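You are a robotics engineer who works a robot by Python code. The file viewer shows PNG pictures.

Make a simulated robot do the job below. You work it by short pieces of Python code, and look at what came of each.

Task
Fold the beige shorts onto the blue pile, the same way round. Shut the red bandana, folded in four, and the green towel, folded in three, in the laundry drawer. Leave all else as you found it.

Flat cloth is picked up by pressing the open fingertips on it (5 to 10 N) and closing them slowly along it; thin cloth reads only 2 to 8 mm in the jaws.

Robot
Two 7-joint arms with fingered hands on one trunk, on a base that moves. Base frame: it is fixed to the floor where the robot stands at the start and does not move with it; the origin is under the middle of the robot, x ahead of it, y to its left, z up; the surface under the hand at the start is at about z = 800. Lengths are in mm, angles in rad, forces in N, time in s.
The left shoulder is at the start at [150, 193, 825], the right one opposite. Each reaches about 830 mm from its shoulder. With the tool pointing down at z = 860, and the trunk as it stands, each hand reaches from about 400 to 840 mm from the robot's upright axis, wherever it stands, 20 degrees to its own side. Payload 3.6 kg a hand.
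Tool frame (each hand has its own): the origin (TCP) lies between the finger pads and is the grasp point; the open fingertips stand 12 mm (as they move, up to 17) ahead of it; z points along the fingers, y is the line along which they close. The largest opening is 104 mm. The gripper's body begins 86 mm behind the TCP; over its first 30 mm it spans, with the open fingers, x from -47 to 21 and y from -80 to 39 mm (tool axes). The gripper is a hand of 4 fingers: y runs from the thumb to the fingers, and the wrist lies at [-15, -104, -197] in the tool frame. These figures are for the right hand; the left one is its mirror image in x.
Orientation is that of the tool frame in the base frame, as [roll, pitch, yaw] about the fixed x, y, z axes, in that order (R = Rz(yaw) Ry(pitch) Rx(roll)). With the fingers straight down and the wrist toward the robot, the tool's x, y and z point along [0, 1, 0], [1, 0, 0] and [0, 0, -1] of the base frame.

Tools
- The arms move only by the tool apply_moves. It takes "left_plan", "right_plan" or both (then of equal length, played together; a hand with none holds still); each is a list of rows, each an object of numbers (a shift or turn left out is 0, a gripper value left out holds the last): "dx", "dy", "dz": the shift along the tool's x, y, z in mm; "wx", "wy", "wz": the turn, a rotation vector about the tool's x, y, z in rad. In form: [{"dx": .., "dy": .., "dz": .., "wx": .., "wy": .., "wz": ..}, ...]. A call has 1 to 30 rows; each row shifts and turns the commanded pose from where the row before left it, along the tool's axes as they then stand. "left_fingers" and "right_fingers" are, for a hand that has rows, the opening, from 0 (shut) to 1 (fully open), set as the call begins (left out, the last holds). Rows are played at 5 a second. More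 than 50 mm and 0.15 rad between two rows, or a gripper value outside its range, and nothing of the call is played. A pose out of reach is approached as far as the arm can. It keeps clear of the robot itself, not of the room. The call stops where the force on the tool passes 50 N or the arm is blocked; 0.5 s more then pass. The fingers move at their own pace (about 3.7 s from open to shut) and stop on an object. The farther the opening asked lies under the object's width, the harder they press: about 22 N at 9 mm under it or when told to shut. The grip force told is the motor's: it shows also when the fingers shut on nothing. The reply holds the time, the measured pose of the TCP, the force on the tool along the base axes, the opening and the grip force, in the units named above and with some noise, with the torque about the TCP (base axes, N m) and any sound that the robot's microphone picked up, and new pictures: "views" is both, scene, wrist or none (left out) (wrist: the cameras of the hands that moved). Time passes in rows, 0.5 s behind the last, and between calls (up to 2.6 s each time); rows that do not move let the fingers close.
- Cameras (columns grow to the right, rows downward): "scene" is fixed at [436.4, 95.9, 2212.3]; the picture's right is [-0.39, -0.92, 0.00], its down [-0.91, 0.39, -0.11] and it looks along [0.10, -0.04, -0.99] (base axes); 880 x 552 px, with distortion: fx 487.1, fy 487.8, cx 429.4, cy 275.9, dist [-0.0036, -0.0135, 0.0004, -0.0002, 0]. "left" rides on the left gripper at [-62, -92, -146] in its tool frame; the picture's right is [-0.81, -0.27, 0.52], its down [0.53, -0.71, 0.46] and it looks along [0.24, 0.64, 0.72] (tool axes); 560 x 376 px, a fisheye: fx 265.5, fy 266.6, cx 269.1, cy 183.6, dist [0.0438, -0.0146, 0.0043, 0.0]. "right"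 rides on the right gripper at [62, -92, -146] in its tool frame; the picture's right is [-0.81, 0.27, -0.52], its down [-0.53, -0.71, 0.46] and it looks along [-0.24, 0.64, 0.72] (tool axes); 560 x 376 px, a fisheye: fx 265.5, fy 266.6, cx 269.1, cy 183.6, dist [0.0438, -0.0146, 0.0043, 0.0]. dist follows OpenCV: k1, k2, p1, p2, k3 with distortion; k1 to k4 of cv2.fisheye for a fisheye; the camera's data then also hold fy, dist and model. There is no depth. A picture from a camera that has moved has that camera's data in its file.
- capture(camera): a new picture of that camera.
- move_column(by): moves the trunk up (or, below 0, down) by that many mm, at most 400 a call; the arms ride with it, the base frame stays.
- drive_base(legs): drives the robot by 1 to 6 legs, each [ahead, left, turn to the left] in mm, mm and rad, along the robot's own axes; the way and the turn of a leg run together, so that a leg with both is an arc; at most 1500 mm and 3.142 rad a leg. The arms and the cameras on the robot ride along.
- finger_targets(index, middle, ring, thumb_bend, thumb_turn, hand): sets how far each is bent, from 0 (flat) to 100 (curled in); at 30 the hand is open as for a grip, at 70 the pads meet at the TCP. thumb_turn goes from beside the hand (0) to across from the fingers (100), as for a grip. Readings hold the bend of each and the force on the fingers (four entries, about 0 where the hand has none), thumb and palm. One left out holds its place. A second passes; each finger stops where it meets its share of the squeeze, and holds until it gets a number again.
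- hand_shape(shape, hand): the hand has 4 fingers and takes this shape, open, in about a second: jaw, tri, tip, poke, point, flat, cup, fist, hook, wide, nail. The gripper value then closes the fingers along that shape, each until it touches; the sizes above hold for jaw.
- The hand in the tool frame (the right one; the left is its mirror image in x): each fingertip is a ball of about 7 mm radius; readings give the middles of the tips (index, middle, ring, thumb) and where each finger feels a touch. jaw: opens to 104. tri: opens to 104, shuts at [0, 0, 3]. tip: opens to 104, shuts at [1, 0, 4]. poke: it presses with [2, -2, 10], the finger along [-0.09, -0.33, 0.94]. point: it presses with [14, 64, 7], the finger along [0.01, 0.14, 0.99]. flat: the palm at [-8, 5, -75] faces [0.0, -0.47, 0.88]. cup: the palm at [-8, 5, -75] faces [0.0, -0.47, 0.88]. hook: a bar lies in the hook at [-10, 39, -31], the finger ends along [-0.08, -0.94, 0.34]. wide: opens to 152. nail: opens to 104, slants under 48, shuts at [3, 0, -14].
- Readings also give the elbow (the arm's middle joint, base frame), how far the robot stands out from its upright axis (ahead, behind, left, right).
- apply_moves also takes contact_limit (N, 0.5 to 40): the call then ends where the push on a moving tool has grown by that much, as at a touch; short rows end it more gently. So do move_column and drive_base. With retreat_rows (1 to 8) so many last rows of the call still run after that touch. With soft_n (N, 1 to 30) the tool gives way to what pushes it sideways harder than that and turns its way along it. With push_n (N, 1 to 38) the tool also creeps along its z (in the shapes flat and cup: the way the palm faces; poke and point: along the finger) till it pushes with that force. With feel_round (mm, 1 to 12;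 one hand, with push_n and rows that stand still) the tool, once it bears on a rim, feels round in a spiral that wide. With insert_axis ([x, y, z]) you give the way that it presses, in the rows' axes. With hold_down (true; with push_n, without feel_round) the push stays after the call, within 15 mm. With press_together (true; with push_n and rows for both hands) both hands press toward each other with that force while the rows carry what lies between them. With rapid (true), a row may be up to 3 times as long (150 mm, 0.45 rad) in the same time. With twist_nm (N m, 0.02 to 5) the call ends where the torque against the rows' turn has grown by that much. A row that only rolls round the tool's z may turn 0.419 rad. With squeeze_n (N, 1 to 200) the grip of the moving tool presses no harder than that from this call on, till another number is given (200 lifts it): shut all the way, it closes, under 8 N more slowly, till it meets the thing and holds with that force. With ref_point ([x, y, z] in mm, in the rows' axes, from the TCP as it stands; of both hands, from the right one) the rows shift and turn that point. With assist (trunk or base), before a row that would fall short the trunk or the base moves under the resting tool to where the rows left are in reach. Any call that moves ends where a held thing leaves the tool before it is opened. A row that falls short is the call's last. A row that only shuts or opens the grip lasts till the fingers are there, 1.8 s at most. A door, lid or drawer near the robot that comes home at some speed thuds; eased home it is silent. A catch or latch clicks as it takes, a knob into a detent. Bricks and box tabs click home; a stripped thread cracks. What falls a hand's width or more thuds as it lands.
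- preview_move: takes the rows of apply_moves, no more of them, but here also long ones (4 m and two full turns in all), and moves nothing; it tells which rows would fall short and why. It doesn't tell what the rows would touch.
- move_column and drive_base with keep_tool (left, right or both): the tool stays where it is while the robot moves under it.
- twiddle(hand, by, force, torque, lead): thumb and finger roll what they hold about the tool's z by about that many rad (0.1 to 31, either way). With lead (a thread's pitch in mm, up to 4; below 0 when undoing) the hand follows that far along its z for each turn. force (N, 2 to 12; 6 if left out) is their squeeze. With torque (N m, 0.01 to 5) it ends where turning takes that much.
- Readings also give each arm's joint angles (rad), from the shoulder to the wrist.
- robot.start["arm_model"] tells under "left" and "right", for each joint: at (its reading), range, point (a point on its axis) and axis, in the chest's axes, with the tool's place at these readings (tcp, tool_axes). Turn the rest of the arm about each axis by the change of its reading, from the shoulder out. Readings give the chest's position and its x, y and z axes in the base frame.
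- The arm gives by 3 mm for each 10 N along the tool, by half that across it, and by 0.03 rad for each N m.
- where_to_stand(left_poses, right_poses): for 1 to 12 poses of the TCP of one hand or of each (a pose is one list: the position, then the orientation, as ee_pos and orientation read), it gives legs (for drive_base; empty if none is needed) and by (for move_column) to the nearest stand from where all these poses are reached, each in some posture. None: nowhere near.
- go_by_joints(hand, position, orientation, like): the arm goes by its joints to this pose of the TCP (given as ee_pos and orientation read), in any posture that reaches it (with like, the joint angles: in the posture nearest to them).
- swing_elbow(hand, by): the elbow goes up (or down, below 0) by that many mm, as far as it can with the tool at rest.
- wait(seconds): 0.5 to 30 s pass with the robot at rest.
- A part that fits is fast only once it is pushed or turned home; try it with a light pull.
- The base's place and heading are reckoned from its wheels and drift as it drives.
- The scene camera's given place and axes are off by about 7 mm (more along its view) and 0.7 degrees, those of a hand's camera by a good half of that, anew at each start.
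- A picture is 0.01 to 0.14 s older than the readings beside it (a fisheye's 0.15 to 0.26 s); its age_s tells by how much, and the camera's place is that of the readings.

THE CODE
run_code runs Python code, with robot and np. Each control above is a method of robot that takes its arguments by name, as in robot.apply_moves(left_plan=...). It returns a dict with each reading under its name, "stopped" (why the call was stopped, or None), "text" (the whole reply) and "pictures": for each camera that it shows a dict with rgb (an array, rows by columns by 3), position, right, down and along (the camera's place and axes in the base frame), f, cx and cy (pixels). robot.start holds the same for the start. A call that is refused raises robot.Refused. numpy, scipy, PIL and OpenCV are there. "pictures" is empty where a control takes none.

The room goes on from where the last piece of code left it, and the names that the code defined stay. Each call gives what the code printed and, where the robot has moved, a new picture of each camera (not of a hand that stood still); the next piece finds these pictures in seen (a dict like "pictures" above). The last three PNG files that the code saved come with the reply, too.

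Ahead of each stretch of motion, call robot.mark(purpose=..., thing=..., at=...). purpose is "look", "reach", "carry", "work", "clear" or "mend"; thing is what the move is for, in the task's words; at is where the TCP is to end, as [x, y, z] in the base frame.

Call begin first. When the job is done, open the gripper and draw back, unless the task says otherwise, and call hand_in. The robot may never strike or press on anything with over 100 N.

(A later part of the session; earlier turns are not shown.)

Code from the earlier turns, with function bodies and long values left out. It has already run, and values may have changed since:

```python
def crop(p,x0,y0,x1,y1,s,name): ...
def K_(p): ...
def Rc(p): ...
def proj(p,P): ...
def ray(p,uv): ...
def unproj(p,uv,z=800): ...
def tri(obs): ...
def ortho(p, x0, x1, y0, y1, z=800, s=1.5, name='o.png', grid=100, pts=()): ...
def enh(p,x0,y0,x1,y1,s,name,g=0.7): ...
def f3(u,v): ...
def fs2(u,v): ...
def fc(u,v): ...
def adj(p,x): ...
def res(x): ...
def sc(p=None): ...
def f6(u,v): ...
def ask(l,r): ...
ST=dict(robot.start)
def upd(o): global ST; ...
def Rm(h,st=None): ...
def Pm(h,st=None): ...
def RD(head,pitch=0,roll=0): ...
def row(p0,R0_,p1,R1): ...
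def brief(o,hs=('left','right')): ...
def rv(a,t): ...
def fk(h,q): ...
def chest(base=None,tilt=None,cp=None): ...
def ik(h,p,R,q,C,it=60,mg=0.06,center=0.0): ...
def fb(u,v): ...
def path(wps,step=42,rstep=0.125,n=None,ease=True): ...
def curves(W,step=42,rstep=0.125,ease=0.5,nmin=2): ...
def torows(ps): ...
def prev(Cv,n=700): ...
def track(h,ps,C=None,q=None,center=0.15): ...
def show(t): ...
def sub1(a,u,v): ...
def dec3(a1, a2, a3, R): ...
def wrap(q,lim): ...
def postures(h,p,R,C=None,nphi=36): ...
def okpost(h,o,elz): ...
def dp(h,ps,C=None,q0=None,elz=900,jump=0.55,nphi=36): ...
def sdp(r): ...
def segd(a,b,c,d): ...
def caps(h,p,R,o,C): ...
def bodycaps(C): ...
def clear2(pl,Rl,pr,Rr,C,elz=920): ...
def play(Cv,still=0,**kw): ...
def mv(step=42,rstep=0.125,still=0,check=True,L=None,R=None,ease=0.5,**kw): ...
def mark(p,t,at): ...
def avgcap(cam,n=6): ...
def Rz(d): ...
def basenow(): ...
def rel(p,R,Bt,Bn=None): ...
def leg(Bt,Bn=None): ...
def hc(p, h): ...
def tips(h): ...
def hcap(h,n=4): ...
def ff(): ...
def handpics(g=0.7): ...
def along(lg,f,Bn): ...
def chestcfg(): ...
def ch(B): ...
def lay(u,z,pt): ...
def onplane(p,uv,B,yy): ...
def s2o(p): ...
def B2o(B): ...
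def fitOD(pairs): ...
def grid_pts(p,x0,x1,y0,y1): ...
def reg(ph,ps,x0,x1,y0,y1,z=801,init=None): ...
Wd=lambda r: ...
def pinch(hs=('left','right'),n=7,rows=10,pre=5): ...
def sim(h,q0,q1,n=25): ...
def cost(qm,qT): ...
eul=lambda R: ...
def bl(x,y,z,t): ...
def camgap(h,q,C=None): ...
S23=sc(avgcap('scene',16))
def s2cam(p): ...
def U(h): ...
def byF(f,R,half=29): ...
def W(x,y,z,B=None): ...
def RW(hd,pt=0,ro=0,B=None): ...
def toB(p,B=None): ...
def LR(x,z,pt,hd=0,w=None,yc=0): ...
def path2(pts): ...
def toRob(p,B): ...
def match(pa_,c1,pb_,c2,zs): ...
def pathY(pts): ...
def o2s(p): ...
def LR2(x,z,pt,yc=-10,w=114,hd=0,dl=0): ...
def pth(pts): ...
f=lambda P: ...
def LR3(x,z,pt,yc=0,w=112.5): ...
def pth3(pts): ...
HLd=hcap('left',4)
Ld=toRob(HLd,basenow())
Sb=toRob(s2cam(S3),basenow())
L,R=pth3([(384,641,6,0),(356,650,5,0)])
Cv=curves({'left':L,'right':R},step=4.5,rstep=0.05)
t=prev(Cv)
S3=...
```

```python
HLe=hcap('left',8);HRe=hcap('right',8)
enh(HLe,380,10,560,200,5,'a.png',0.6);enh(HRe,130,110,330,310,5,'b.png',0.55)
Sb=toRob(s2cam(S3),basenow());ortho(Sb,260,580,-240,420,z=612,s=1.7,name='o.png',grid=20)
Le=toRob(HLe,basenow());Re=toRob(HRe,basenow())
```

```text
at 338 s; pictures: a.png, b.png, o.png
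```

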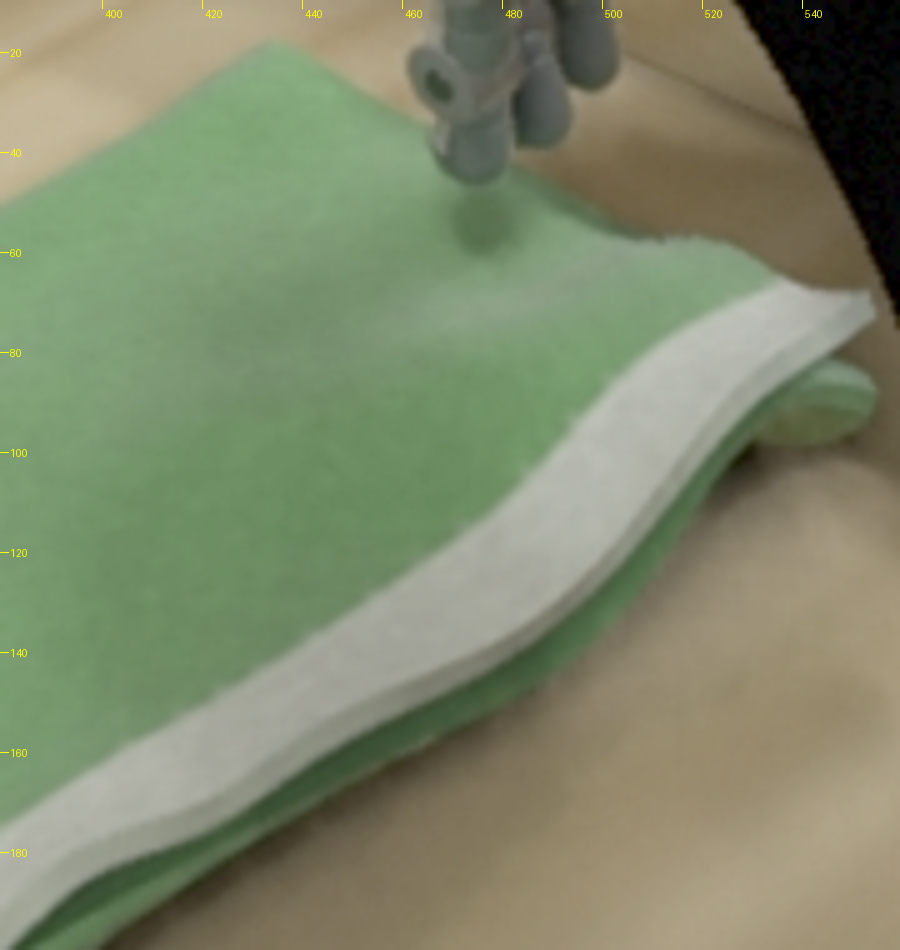

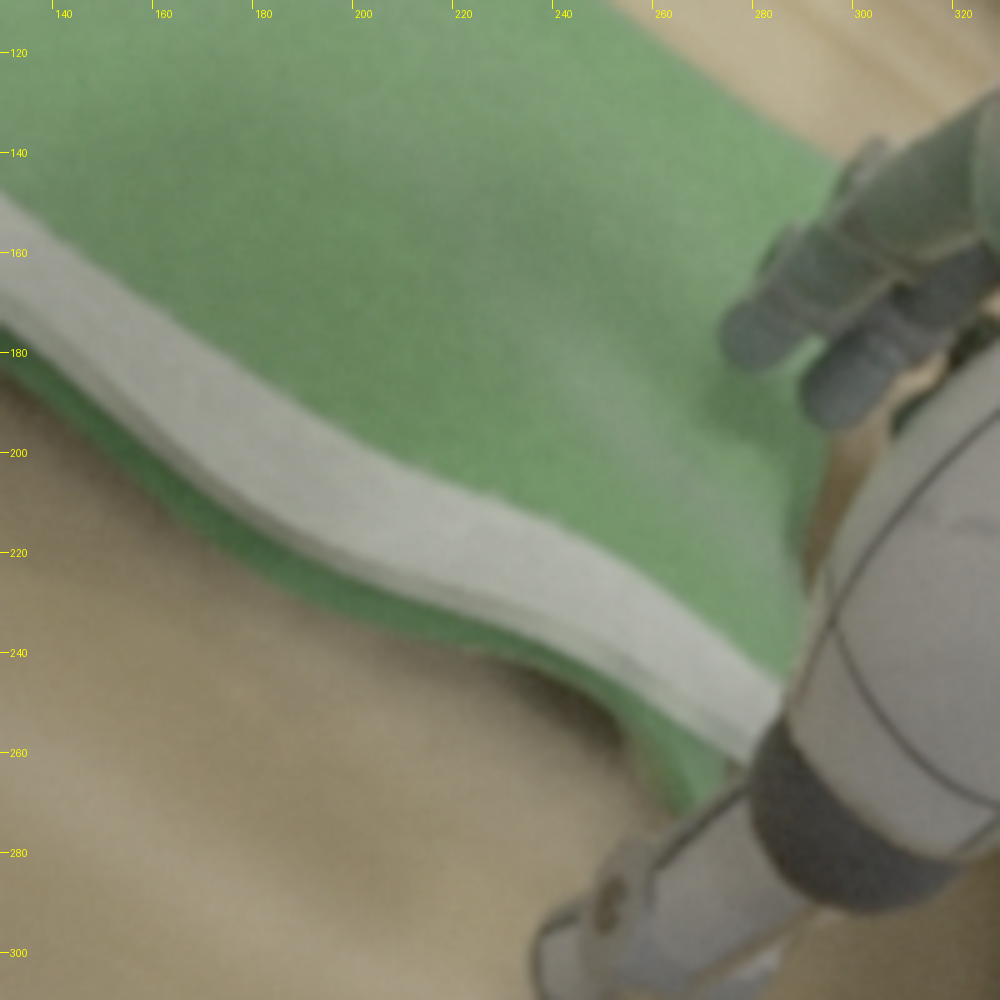

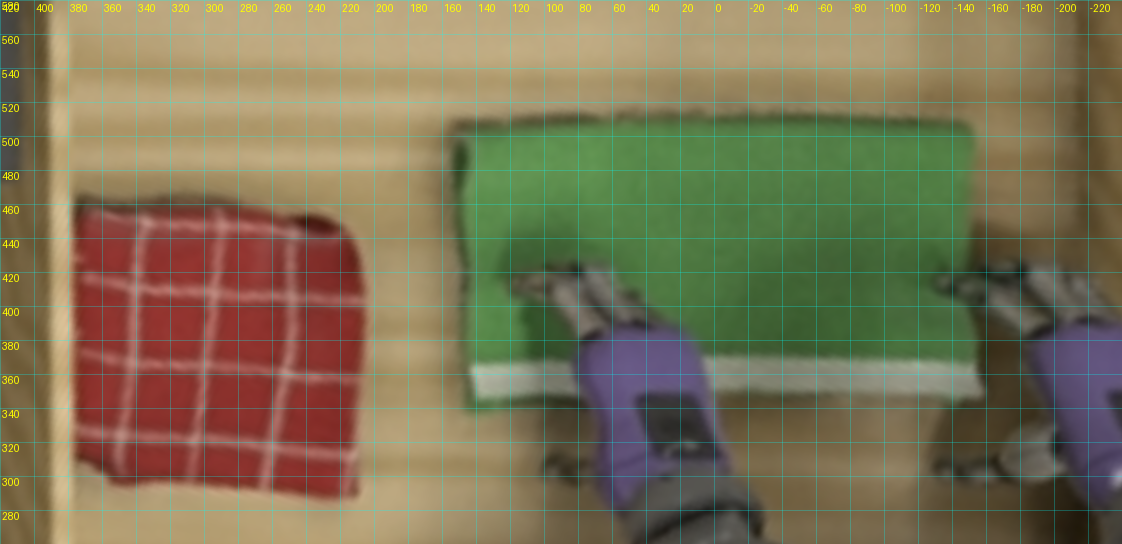

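```python
def aty(p,uv,y):
    d=ray(p,uv)[0];c=np.array(p['position']);return c+d*(y-c[1])/d[1]
for uv in [(434,18),(470,38),(503,56),(518,57),(536,66),(553,68),(554,88),(543,98)]:
    print(uv,aty(Le,uv,-146).round(0))
print(tri([(Le,(553,68)),(Sb,(771.5,218))]),tri([(Le,(434,18)),(Sb,(751,176))]))
print('handle',f(unproj(s2cam(sc(S23 if False else None)),[(719,323),(766,307)],700)) )
```

```text
(434, 18) [ 504. -146.  627.]
(470, 38) [ 449. -146.  620.]
(503, 56) [ 404. -146.  618.]
(518, 57) [ 386. -146.  626.]
(536, 66) [ 366. -146.  628.]
(553, 68) [ 349. -146.  635.]
(554, 88) [ 344. -146.  617.]
(543, 98) [ 354. -146.  600.]
(array([ 348.59869172, -142.42341716,  636.24657374]), [array([-1.9,  1. ]), array([0.7, 0.2])]) (array([ 503.37460491, -142.31359104,  626.44905092]), [array([-1.7,  2.1]), array([ 1.2, -0.1])])
handle [[99.0, 194.0, 700.0], [97.0, 35.0, 700.0]]
at 338 s; pictures: none, as the robot has not moved
```

```python
L=[(W(366,135,740),RW(0,10)),(W(342,200,812),RW(0,30)),(W(272,240,824),RW(0,45))]
R=[(W(376,-125,750),RW(0,10)),(W(392,-160,825),RW(0,22)),(W(400,-180,850),RW(0,30))]
Lp=[(W(272,240,730),RW(0,42)),(W(500,240,728),RW(0,36)),(W(735,240,728),RW(0,32))]
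t=prev(curves({'left':L+Lp}));t2=prev(curves({'left':L,'right':R}))
if 'fall short' not in t+t2:
    mark('clear','green towel',L[-1][0])
    mv(L=L,R=R,step=28,rstep=0.1,left_fingers=0.45,right_fingers=0.6)
    print([toB(ST[h+'_elbow']).round(0) for h in ('left','right')])
```

```text
22 rows: every row is in reach
9 rows: every row is in reach
12 rows: every row is in reach
t 341.5 stopped: None | base [-44.3, -908.9, -0.114] chest [-0.3, -911.6, 1203.6]
  left [254.2, -702.0, 824.4] [2.356, 0.002, 1.457] F [0.0, 0.4, 0.2] w 46.9 g 0.0 q [-0.64, 0.56, -0.09, 2.26, -1.96, -0.55, 2.29] el [-163.0, -535.1, 1047.0]
  right [331.8, -1132.4, 849.9] [2.62, 0.002, 1.457] F [-0.5, -0.5, 1.0] w 61.6 g 0.1 q [0.3, 0.96, -0.73, 2.41, -0.6, -1.08, 1.36] el [-41.0, -1347.0, 999.0]
  # left joints allow a turn about the tool's z of: [2.269, -0.698]
  # right joints allow a turn about the tool's z of: [2.094, -1.047]
[array([-160.,  358., 1047.]), array([  53., -435.,  999.])]
at 342 s; pictures: scene, right, left
```

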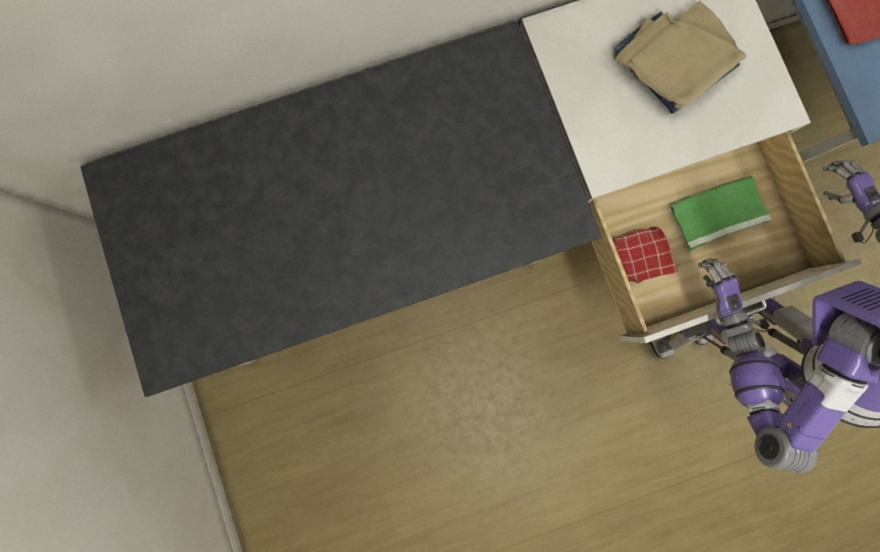

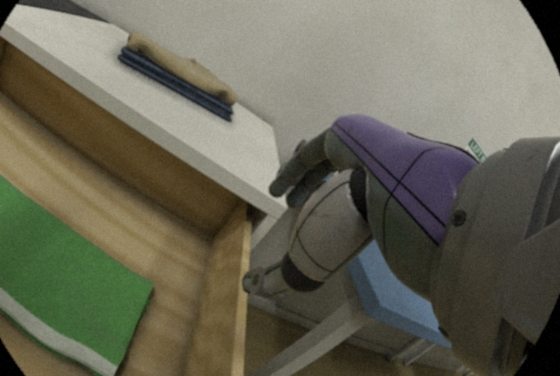

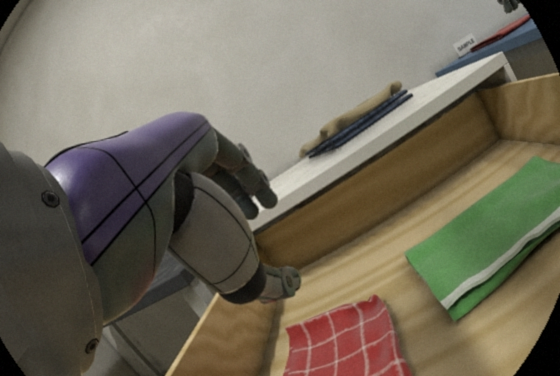

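```python
HLf=hcap('left',8);enh(HLf,270,140,560,376,4,'a.png',0.7)
S4=sc(avgcap('scene',8));Sb=toRob(s2cam(S4),basenow());ortho(Sb,240,580,-240,420,z=610,s=1.7,name='o.png',grid=0)
enh(S4,600,0,760,125,7,'b.png',0.9)
```

```text
at 342 s; pictures: a.png, o.png, b.png
```

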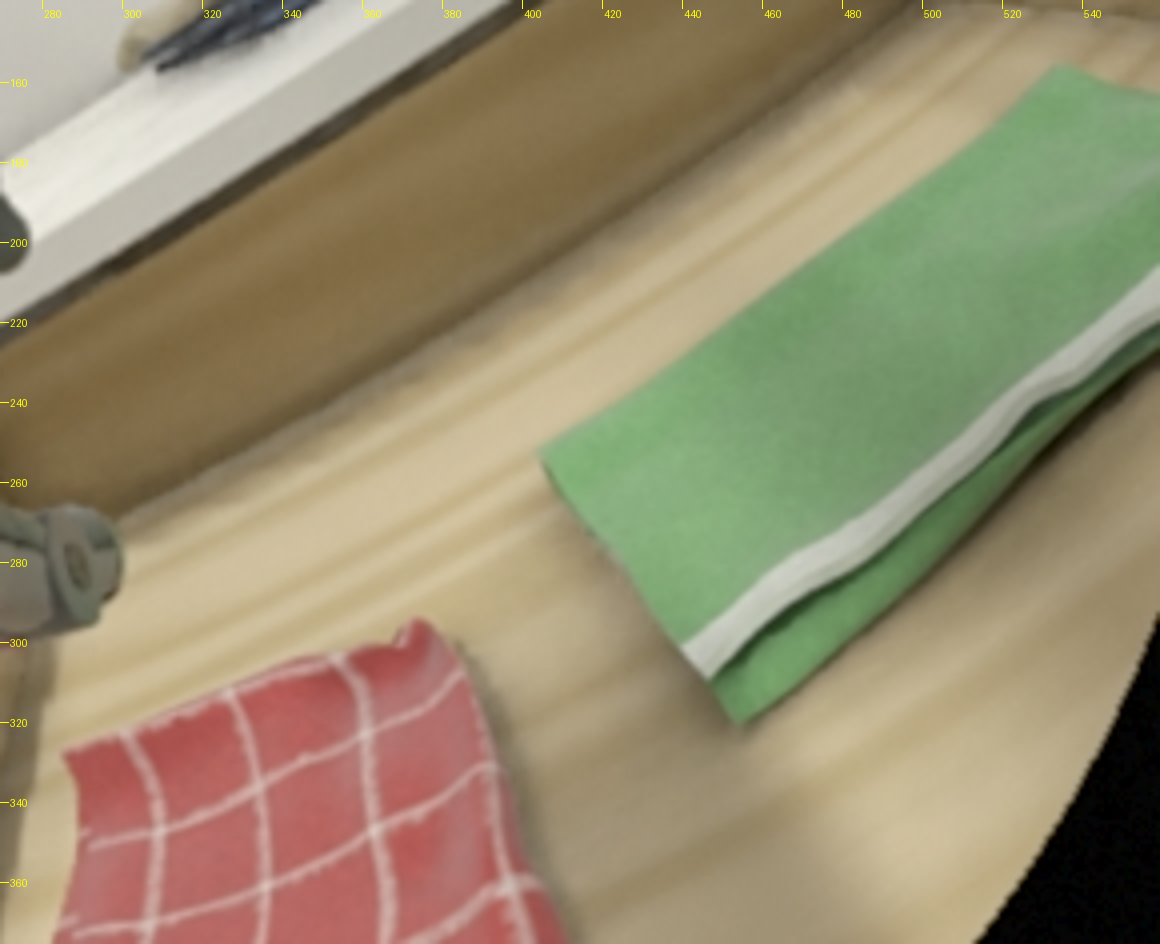

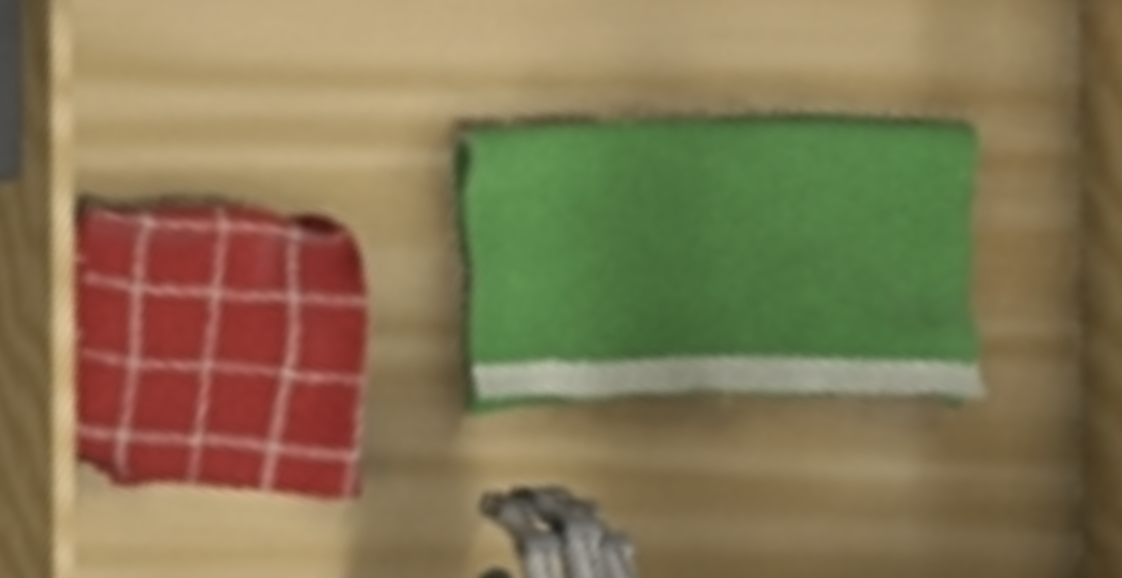

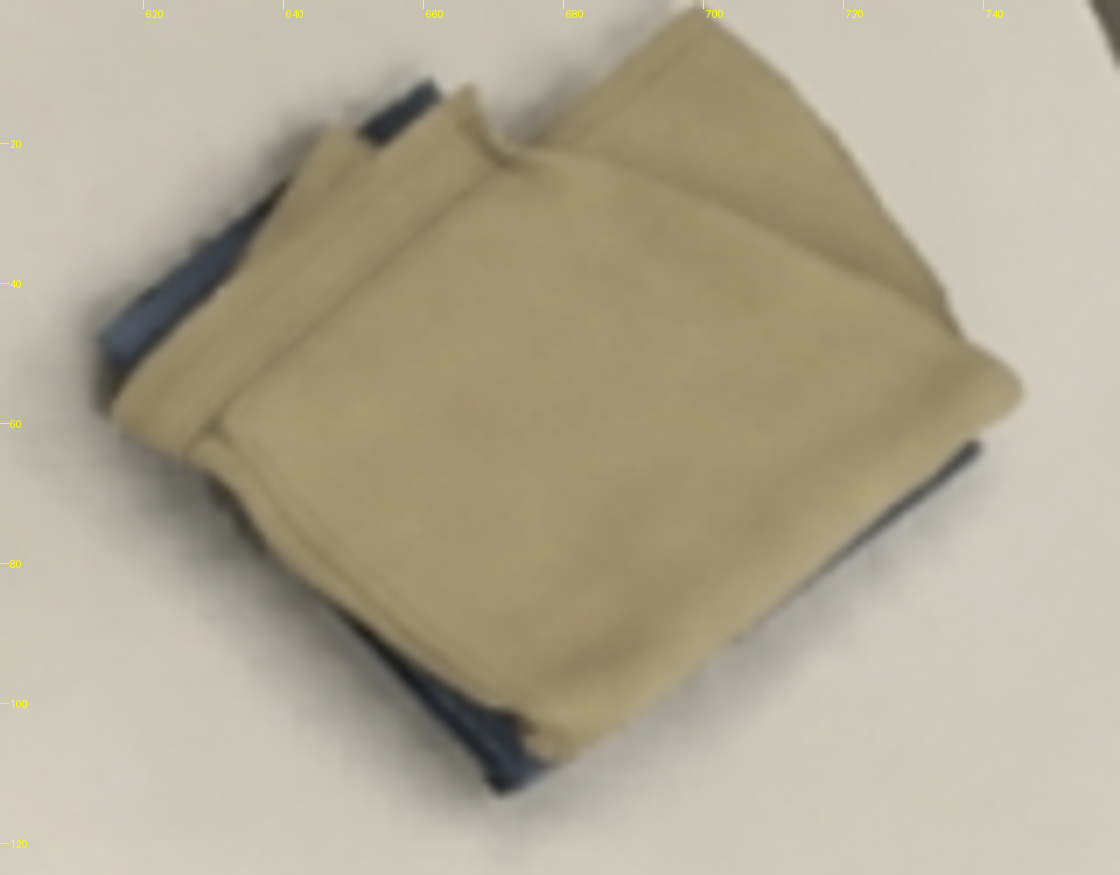

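```python
B12=basenow()
mark('reach','laundry drawer',W(272-190,240,728))
o=robot.drive_base(legs=[[-190,0,0]]);brief(o)
HLg=hcap('left',6);enh(HLg,180,100,560,376,3,'a.png',0.8)
Sb=toRob(s2cam(sc(avgcap('scene',4))),basenow())
print('panel outer top',unproj(Sb,[(644.5,342),(861,262.5)],769).round(0).tolist(),toB(Pm('left')),[toB(t).round(0).tolist() for t in tips('left')])
Lg=toRob(HLg,basenow());ortho(Lg,230,420,0,400,z=769,s=2.5,name='o.png',grid=20)
```

```text
t 343.4 stopped: None | base [-236.9, -888.8, -0.118] chest [-190.7, -889.4, 1203.6]
  left [65.2, -680.9, 824.3] [2.356, 0.002, 1.451] F [0.2, 0.2, 0.2] w 46.9 g 0.0 q [-0.64, 0.56, -0.09, 2.26, -1.96, -0.55, 2.28] el [-351.0, -512.0, 1046.0]
  right [140.6, -1111.8, 850.2] [2.616, 0.001, 1.451] F [-0.6, -0.8, 1.0] w 61.6 g 0.0 q [0.3, 0.96, -0.73, 2.41, -0.6, -1.08, 1.37] el [-233.0, -1325.0, 999.0]
panel outer top [[325.0, 466.0, 769.0], [333.0, -246.0, 769.0]] [275.52391054 242.0194098  824.3       ] [[299.0, 237.0, 842.0], [300.0, 253.0, 843.0], [297.0, 269.0, 846.0], [256.0, 243.0, 800.0]]
at 343 s; pictures: scene, right, left, a.png, o.png
```

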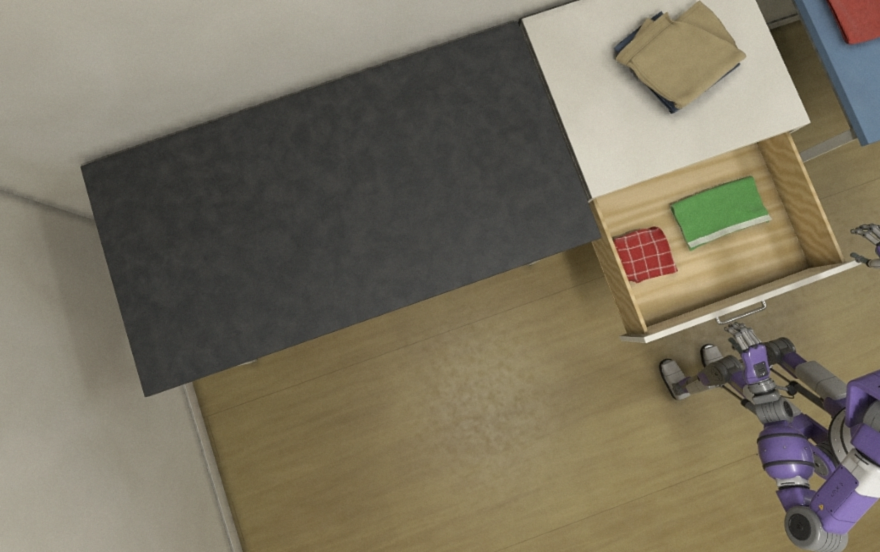

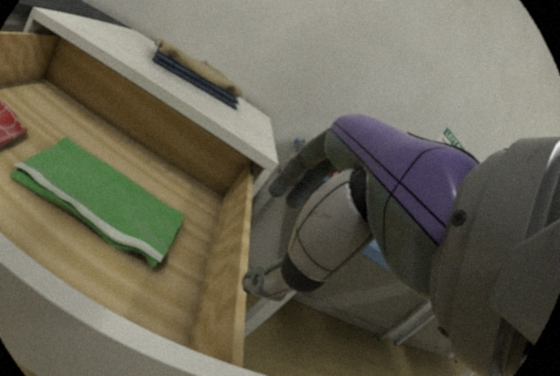

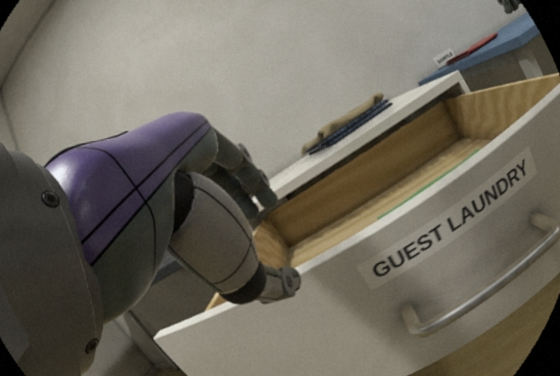

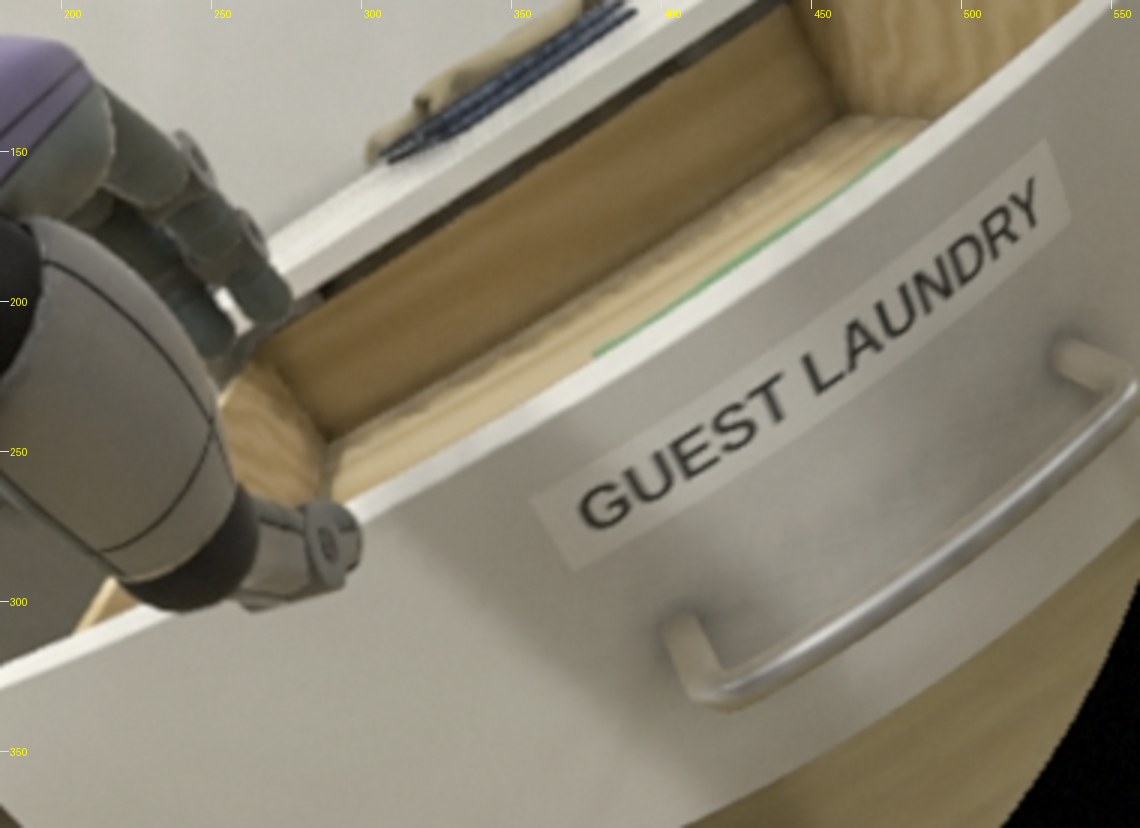

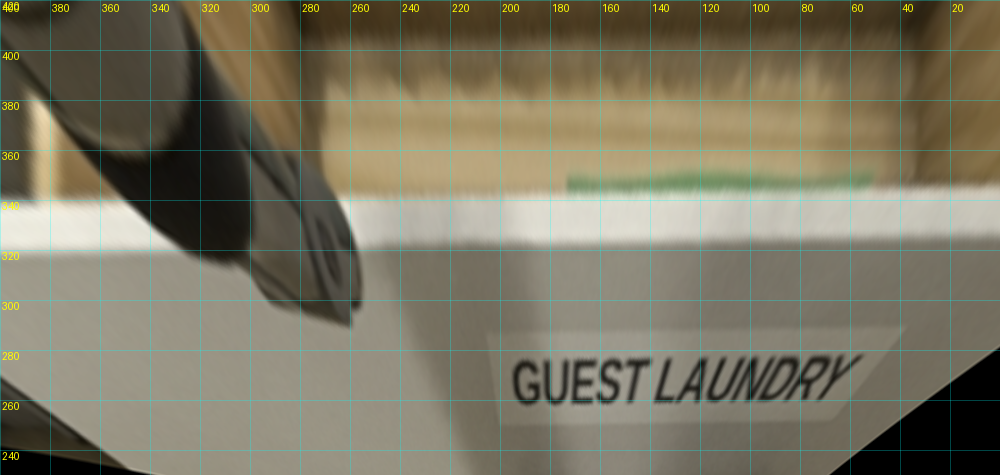

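```python
A1=curves({'left':[(W(275,241,770),RW(0,44)),(W(280,240,730),RW(0,42))]},step=28)['left']
xs=[286,292,299,308,320,336,356]+list(np.arange(378,660,22))+[664,678,688,693]
def PP(x): s=np.clip((x-280)/420,0,1);return (W(x,240+5*s,728-3*s),RW(0,42-12*s))
Cv={'left':A1+[PP(x) for x in xs]}
t=prev({'left':Cv['left']+[PP(715),PP(742)]})
if 'fall short' not in t:
    mark('work','laundry drawer',PP(728)[0])
    o=play(Cv)
    print(toB(Pm('left')))
```

```text
31 rows: left hand would fall short: row 30 (row 30: the arm is stretched; short by 6.0 mm and 0.0 rad; the last pose is in reach with the trunk moved by -100.0 mm; with assist the robot looks for a place from which the rows are in reach)
at 343 s; pictures: scene
```

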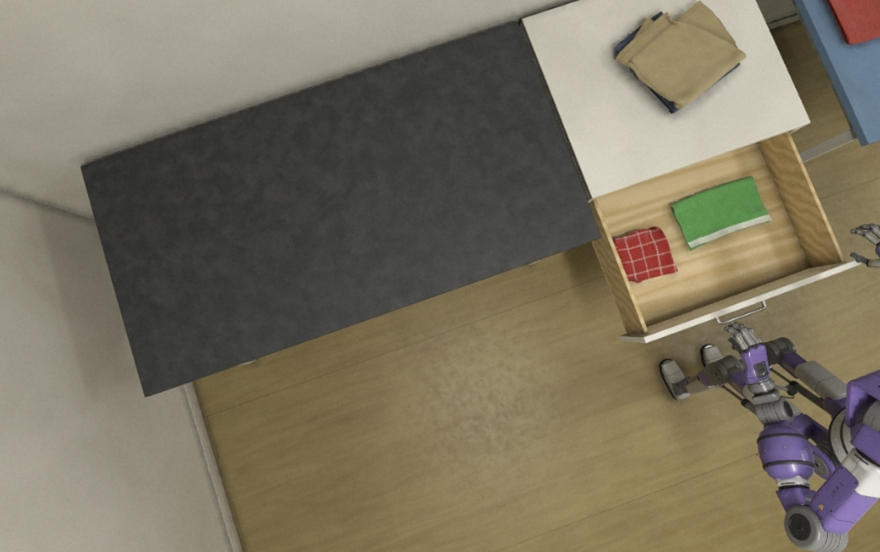

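```python
A1=curves({'left':[(W(271,241,772),RW(0,44)),(W(275,240,730),RW(0,42))]},step=28)['left']
xs=[281,287,294,303,315,331,351]+list(np.arange(373,650,22.5))+[660,672,681,686]
def PP(x): s=np.clip((x-275)/410,0,1);return (W(x,240+5*s,729+3*s),RW(0,42-16*s))
Cv={'left':A1+[PP(x) for x in xs]}
t=prev({'left':Cv['left']+[PP(738)]})
if 'fall short' not in t:
    mark('work','laundry drawer',PP(720)[0])
    o=play(Cv,left_fingers=0.6)
    print(toB(Pm('left')))
```

```text
30 rows: every row is in reach
t 350.0 stopped: None | base [-237.3, -888.8, -0.118] chest [-190.7, -889.4, 1203.4]
  left [472.7, -725.2, 732.4] [2.681, -0.002, 1.453] F [-3.0, 0.4, 0.0] w 60.5 g 0.0 q [1.04, 0.47, -0.78, 1.0, -0.22, -0.32, 1.09] el [40.0, -599.0, 967.0]
  # left joints allow a turn about the tool's z of: [1.047, -1.571]
[685.80268172 246.04804765 732.4       ]
at 350 s; pictures: scene, left
```

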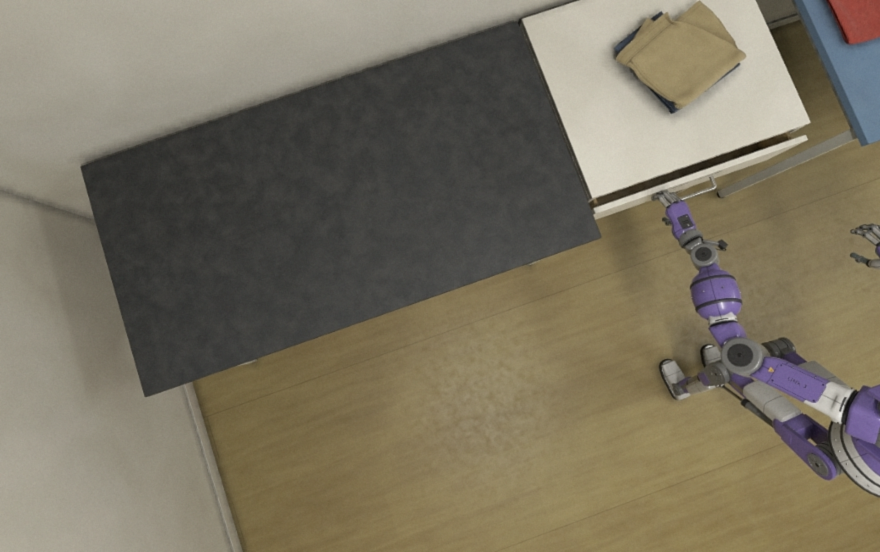

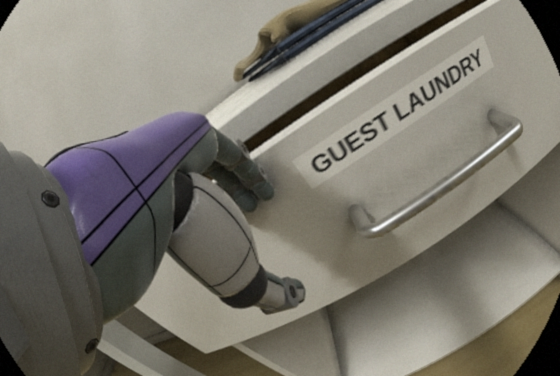

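```python
S5=sc(avgcap('scene',4));Sb=toRob(s2cam(S5),basenow());print(unproj(Sb,[(594,207.5),(807,135)],769).round(0).tolist(),unproj(Sb,[(592,197.5),(810,121.5)],800).round(0).tolist())
Cv={'left':[(Pm('left'),Rm('left'))]+[PP(x) for x in np.arange(691,742,5.)]}
t=prev(Cv)
o=play(Cv,contact_limit=8);print(toB(Pm('left')))
```

```text
[[750.0, 464.0, 769.0], [752.0, -246.0, 769.0]] [[776.0, 472.0, 800.0], [785.0, -245.0, 800.0]]
11 rows: every row is in reach
t 352.0 stopped: stopped in row 7 (left hand): the force on the tool changed by as much as was asked; the commanded pose now lies on the row's line, as far along as the tool got | base [-237.3, -888.8, -0.119] chest [-191.4, -889.5, 1203.4]
  left [497.6, -728.8, 731.2] [2.69, 0.0, 1.457] F [-8.7, 1.5, 0.4] w 59.8 g 0.1 q [1.14, 0.39, -0.8, 0.79, -0.18, -0.24, 1.05] el [65.0, -625.0, 979.0]
  # left joints allow a turn about the tool's z of: [0.524, -1.222]
  # heard: thud
  # stopped in row 7 (left hand): the force on the tool changed by as much as was asked; the commanded pose now lies on the row's line, as far along as the tool got
[710.70758393 246.11529847 731.2       ]
at 352 s; pictures: scene, left
```

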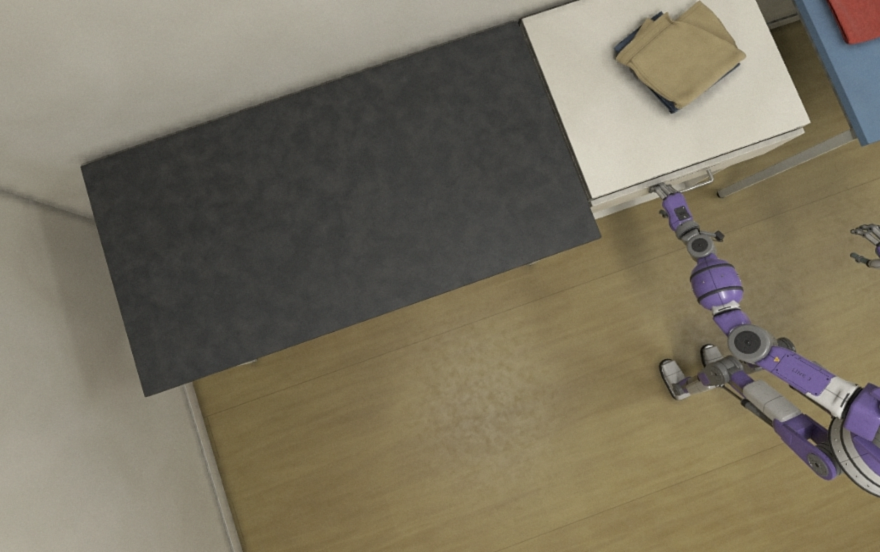

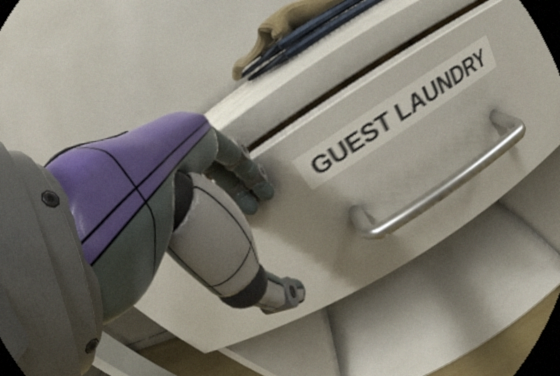

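```python
mark('clear','laundry drawer',W(520,225,800))
mv(L=[(W(660,243,738),RW(0,27)),(W(520,225,800),RW(0,30))],R=[(Pm('right'),Rm('right'))]*2,step=30,still=4,left_fingers=1,right_fingers=1)
S6=sc(avgcap('scene',8));enh(S6,570,90,840,240,4,'a.png',1.0)
HLh=hcap('left',6);HRh=hcap('right',6);enh(HLh,150,0,560,300,3,'b.png',0.9);enh(HRh,0,0,330,260,3,'c.png',0.8)
```

```text
8 rows: every row is in reach
t 354.6 stopped: None | base [-237.3, -888.8, -0.118] chest [-190.4, -889.4, 1203.1]
  left [307.7, -727.3, 800.7] [2.63, 0.005, 1.448] F [0.3, 0.3, 0.2] w 98.7 g 0.0 q [0.49, 0.78, -0.57, 1.95, -0.35, -0.73, 1.17] el [-91.0, -499.0, 961.0]
  right [140.6, -1111.9, 850.1] [2.616, 0.001, 1.451] F [-0.2, -0.3, 0.8] w 103.6 g 0.0 q [0.3, 0.96, -0.73, 2.41, -0.6, -1.08, 1.37] el [-234.0, -1325.0, 999.0]
  # left joints allow a turn about the tool's z of: [5.411, -3.665]
  # right joints allow a turn about the tool's z of: [2.094, -1.047]
at 355 s; pictures: scene, right, left, a.png, b.png, c.png
```

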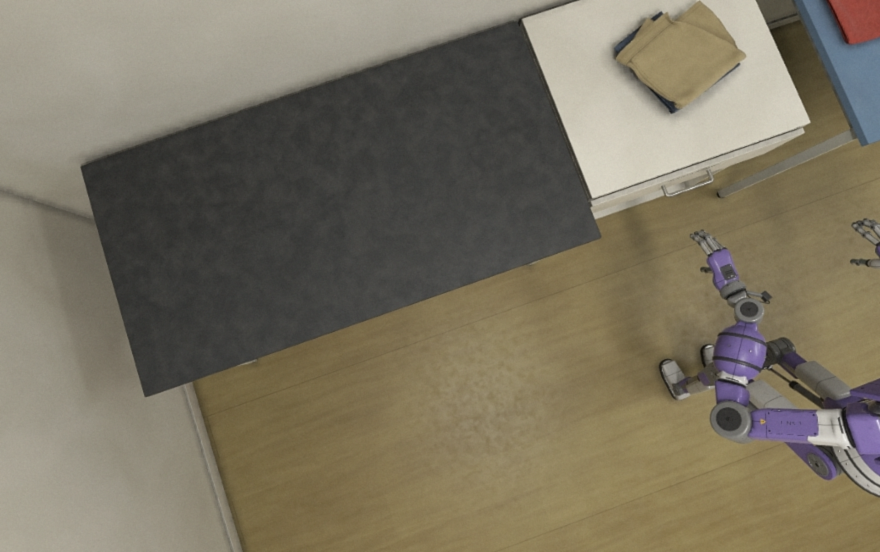

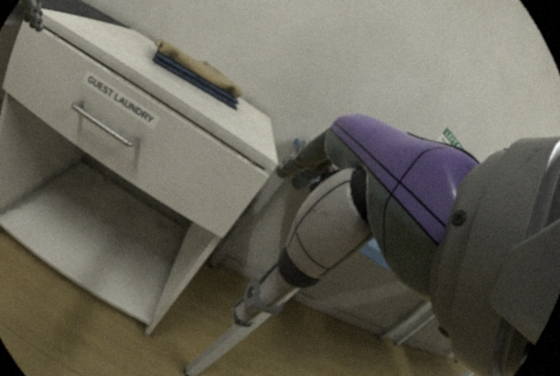

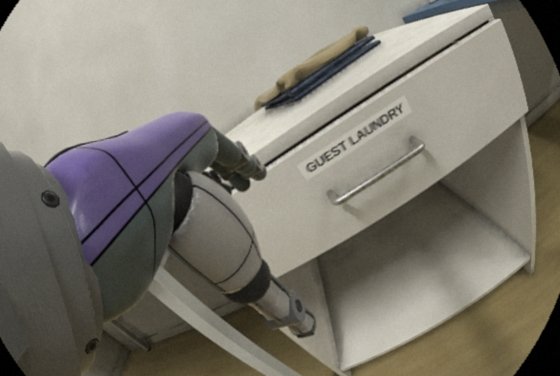

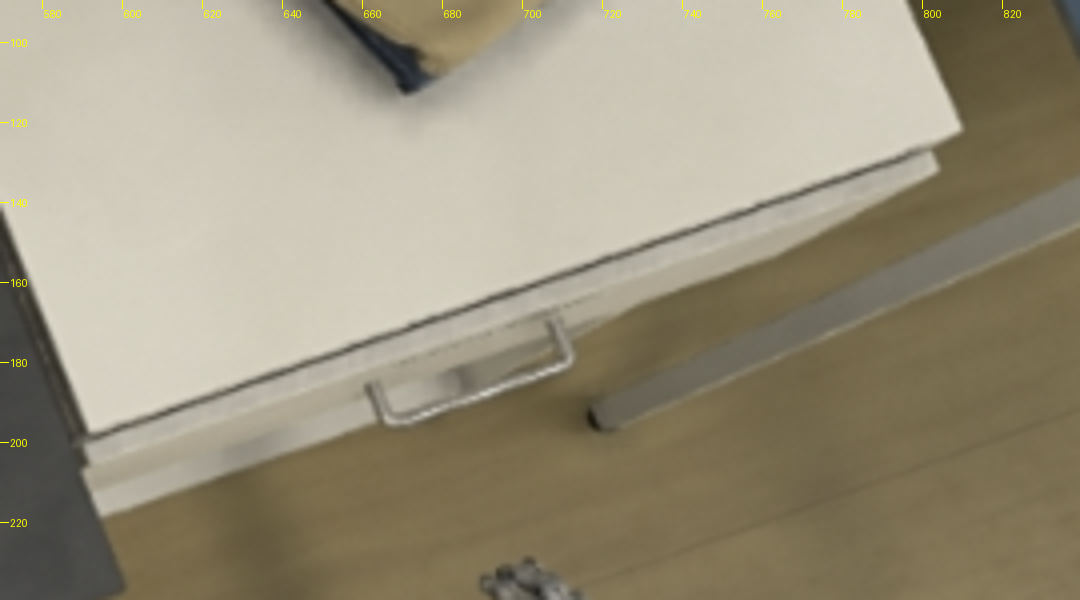

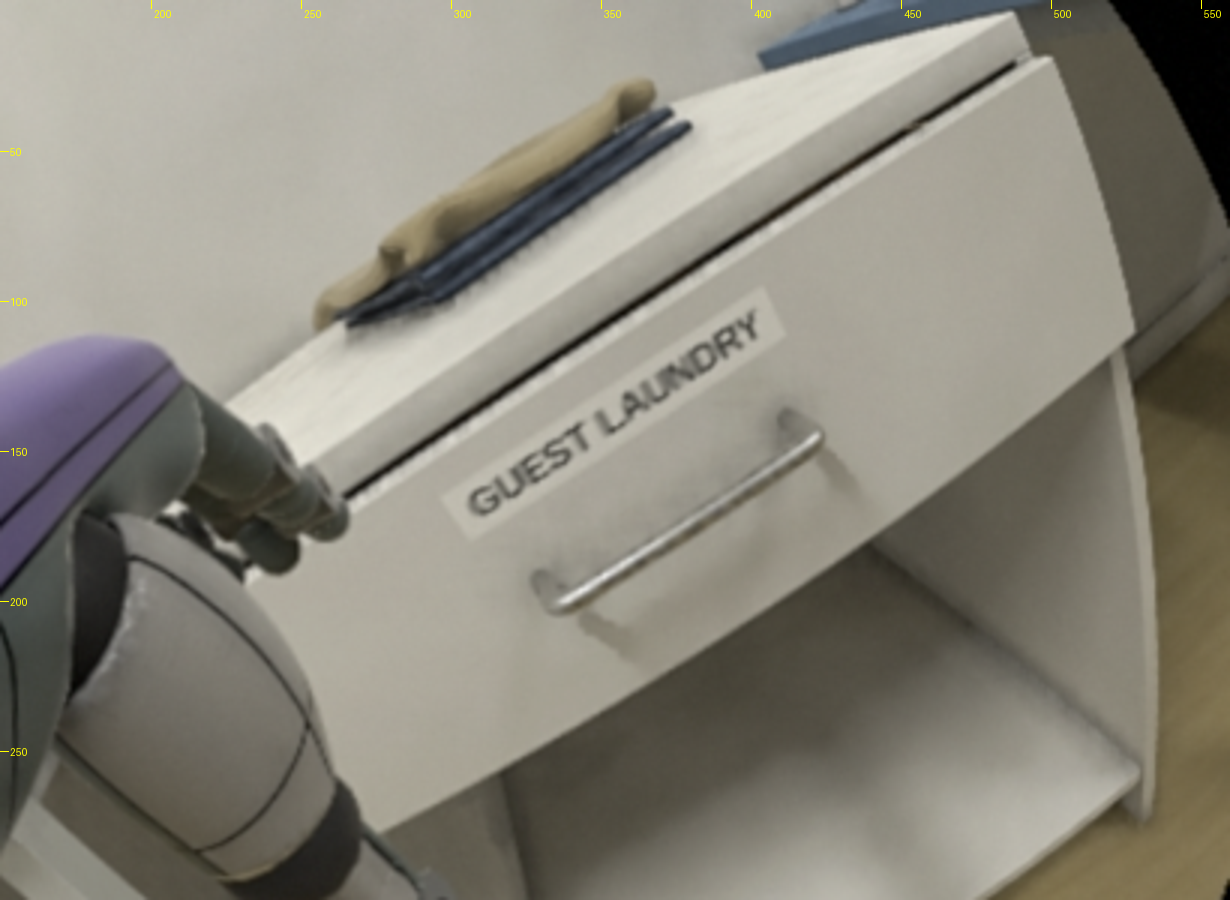

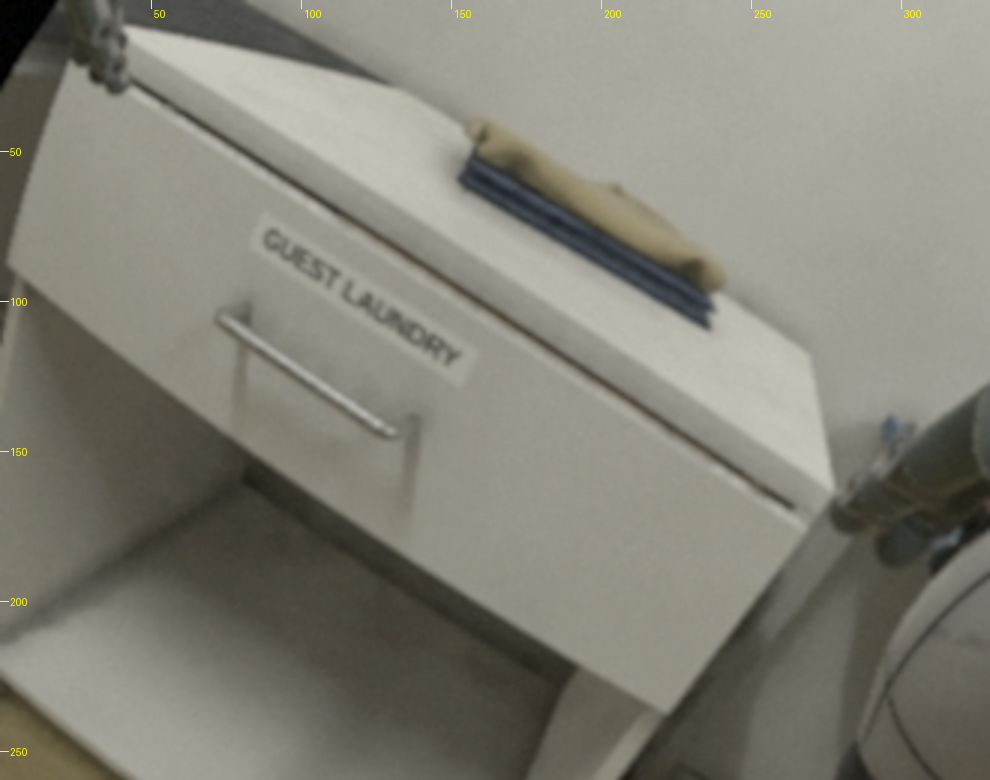

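Request:
hand_in()

```text
Handed in.
```

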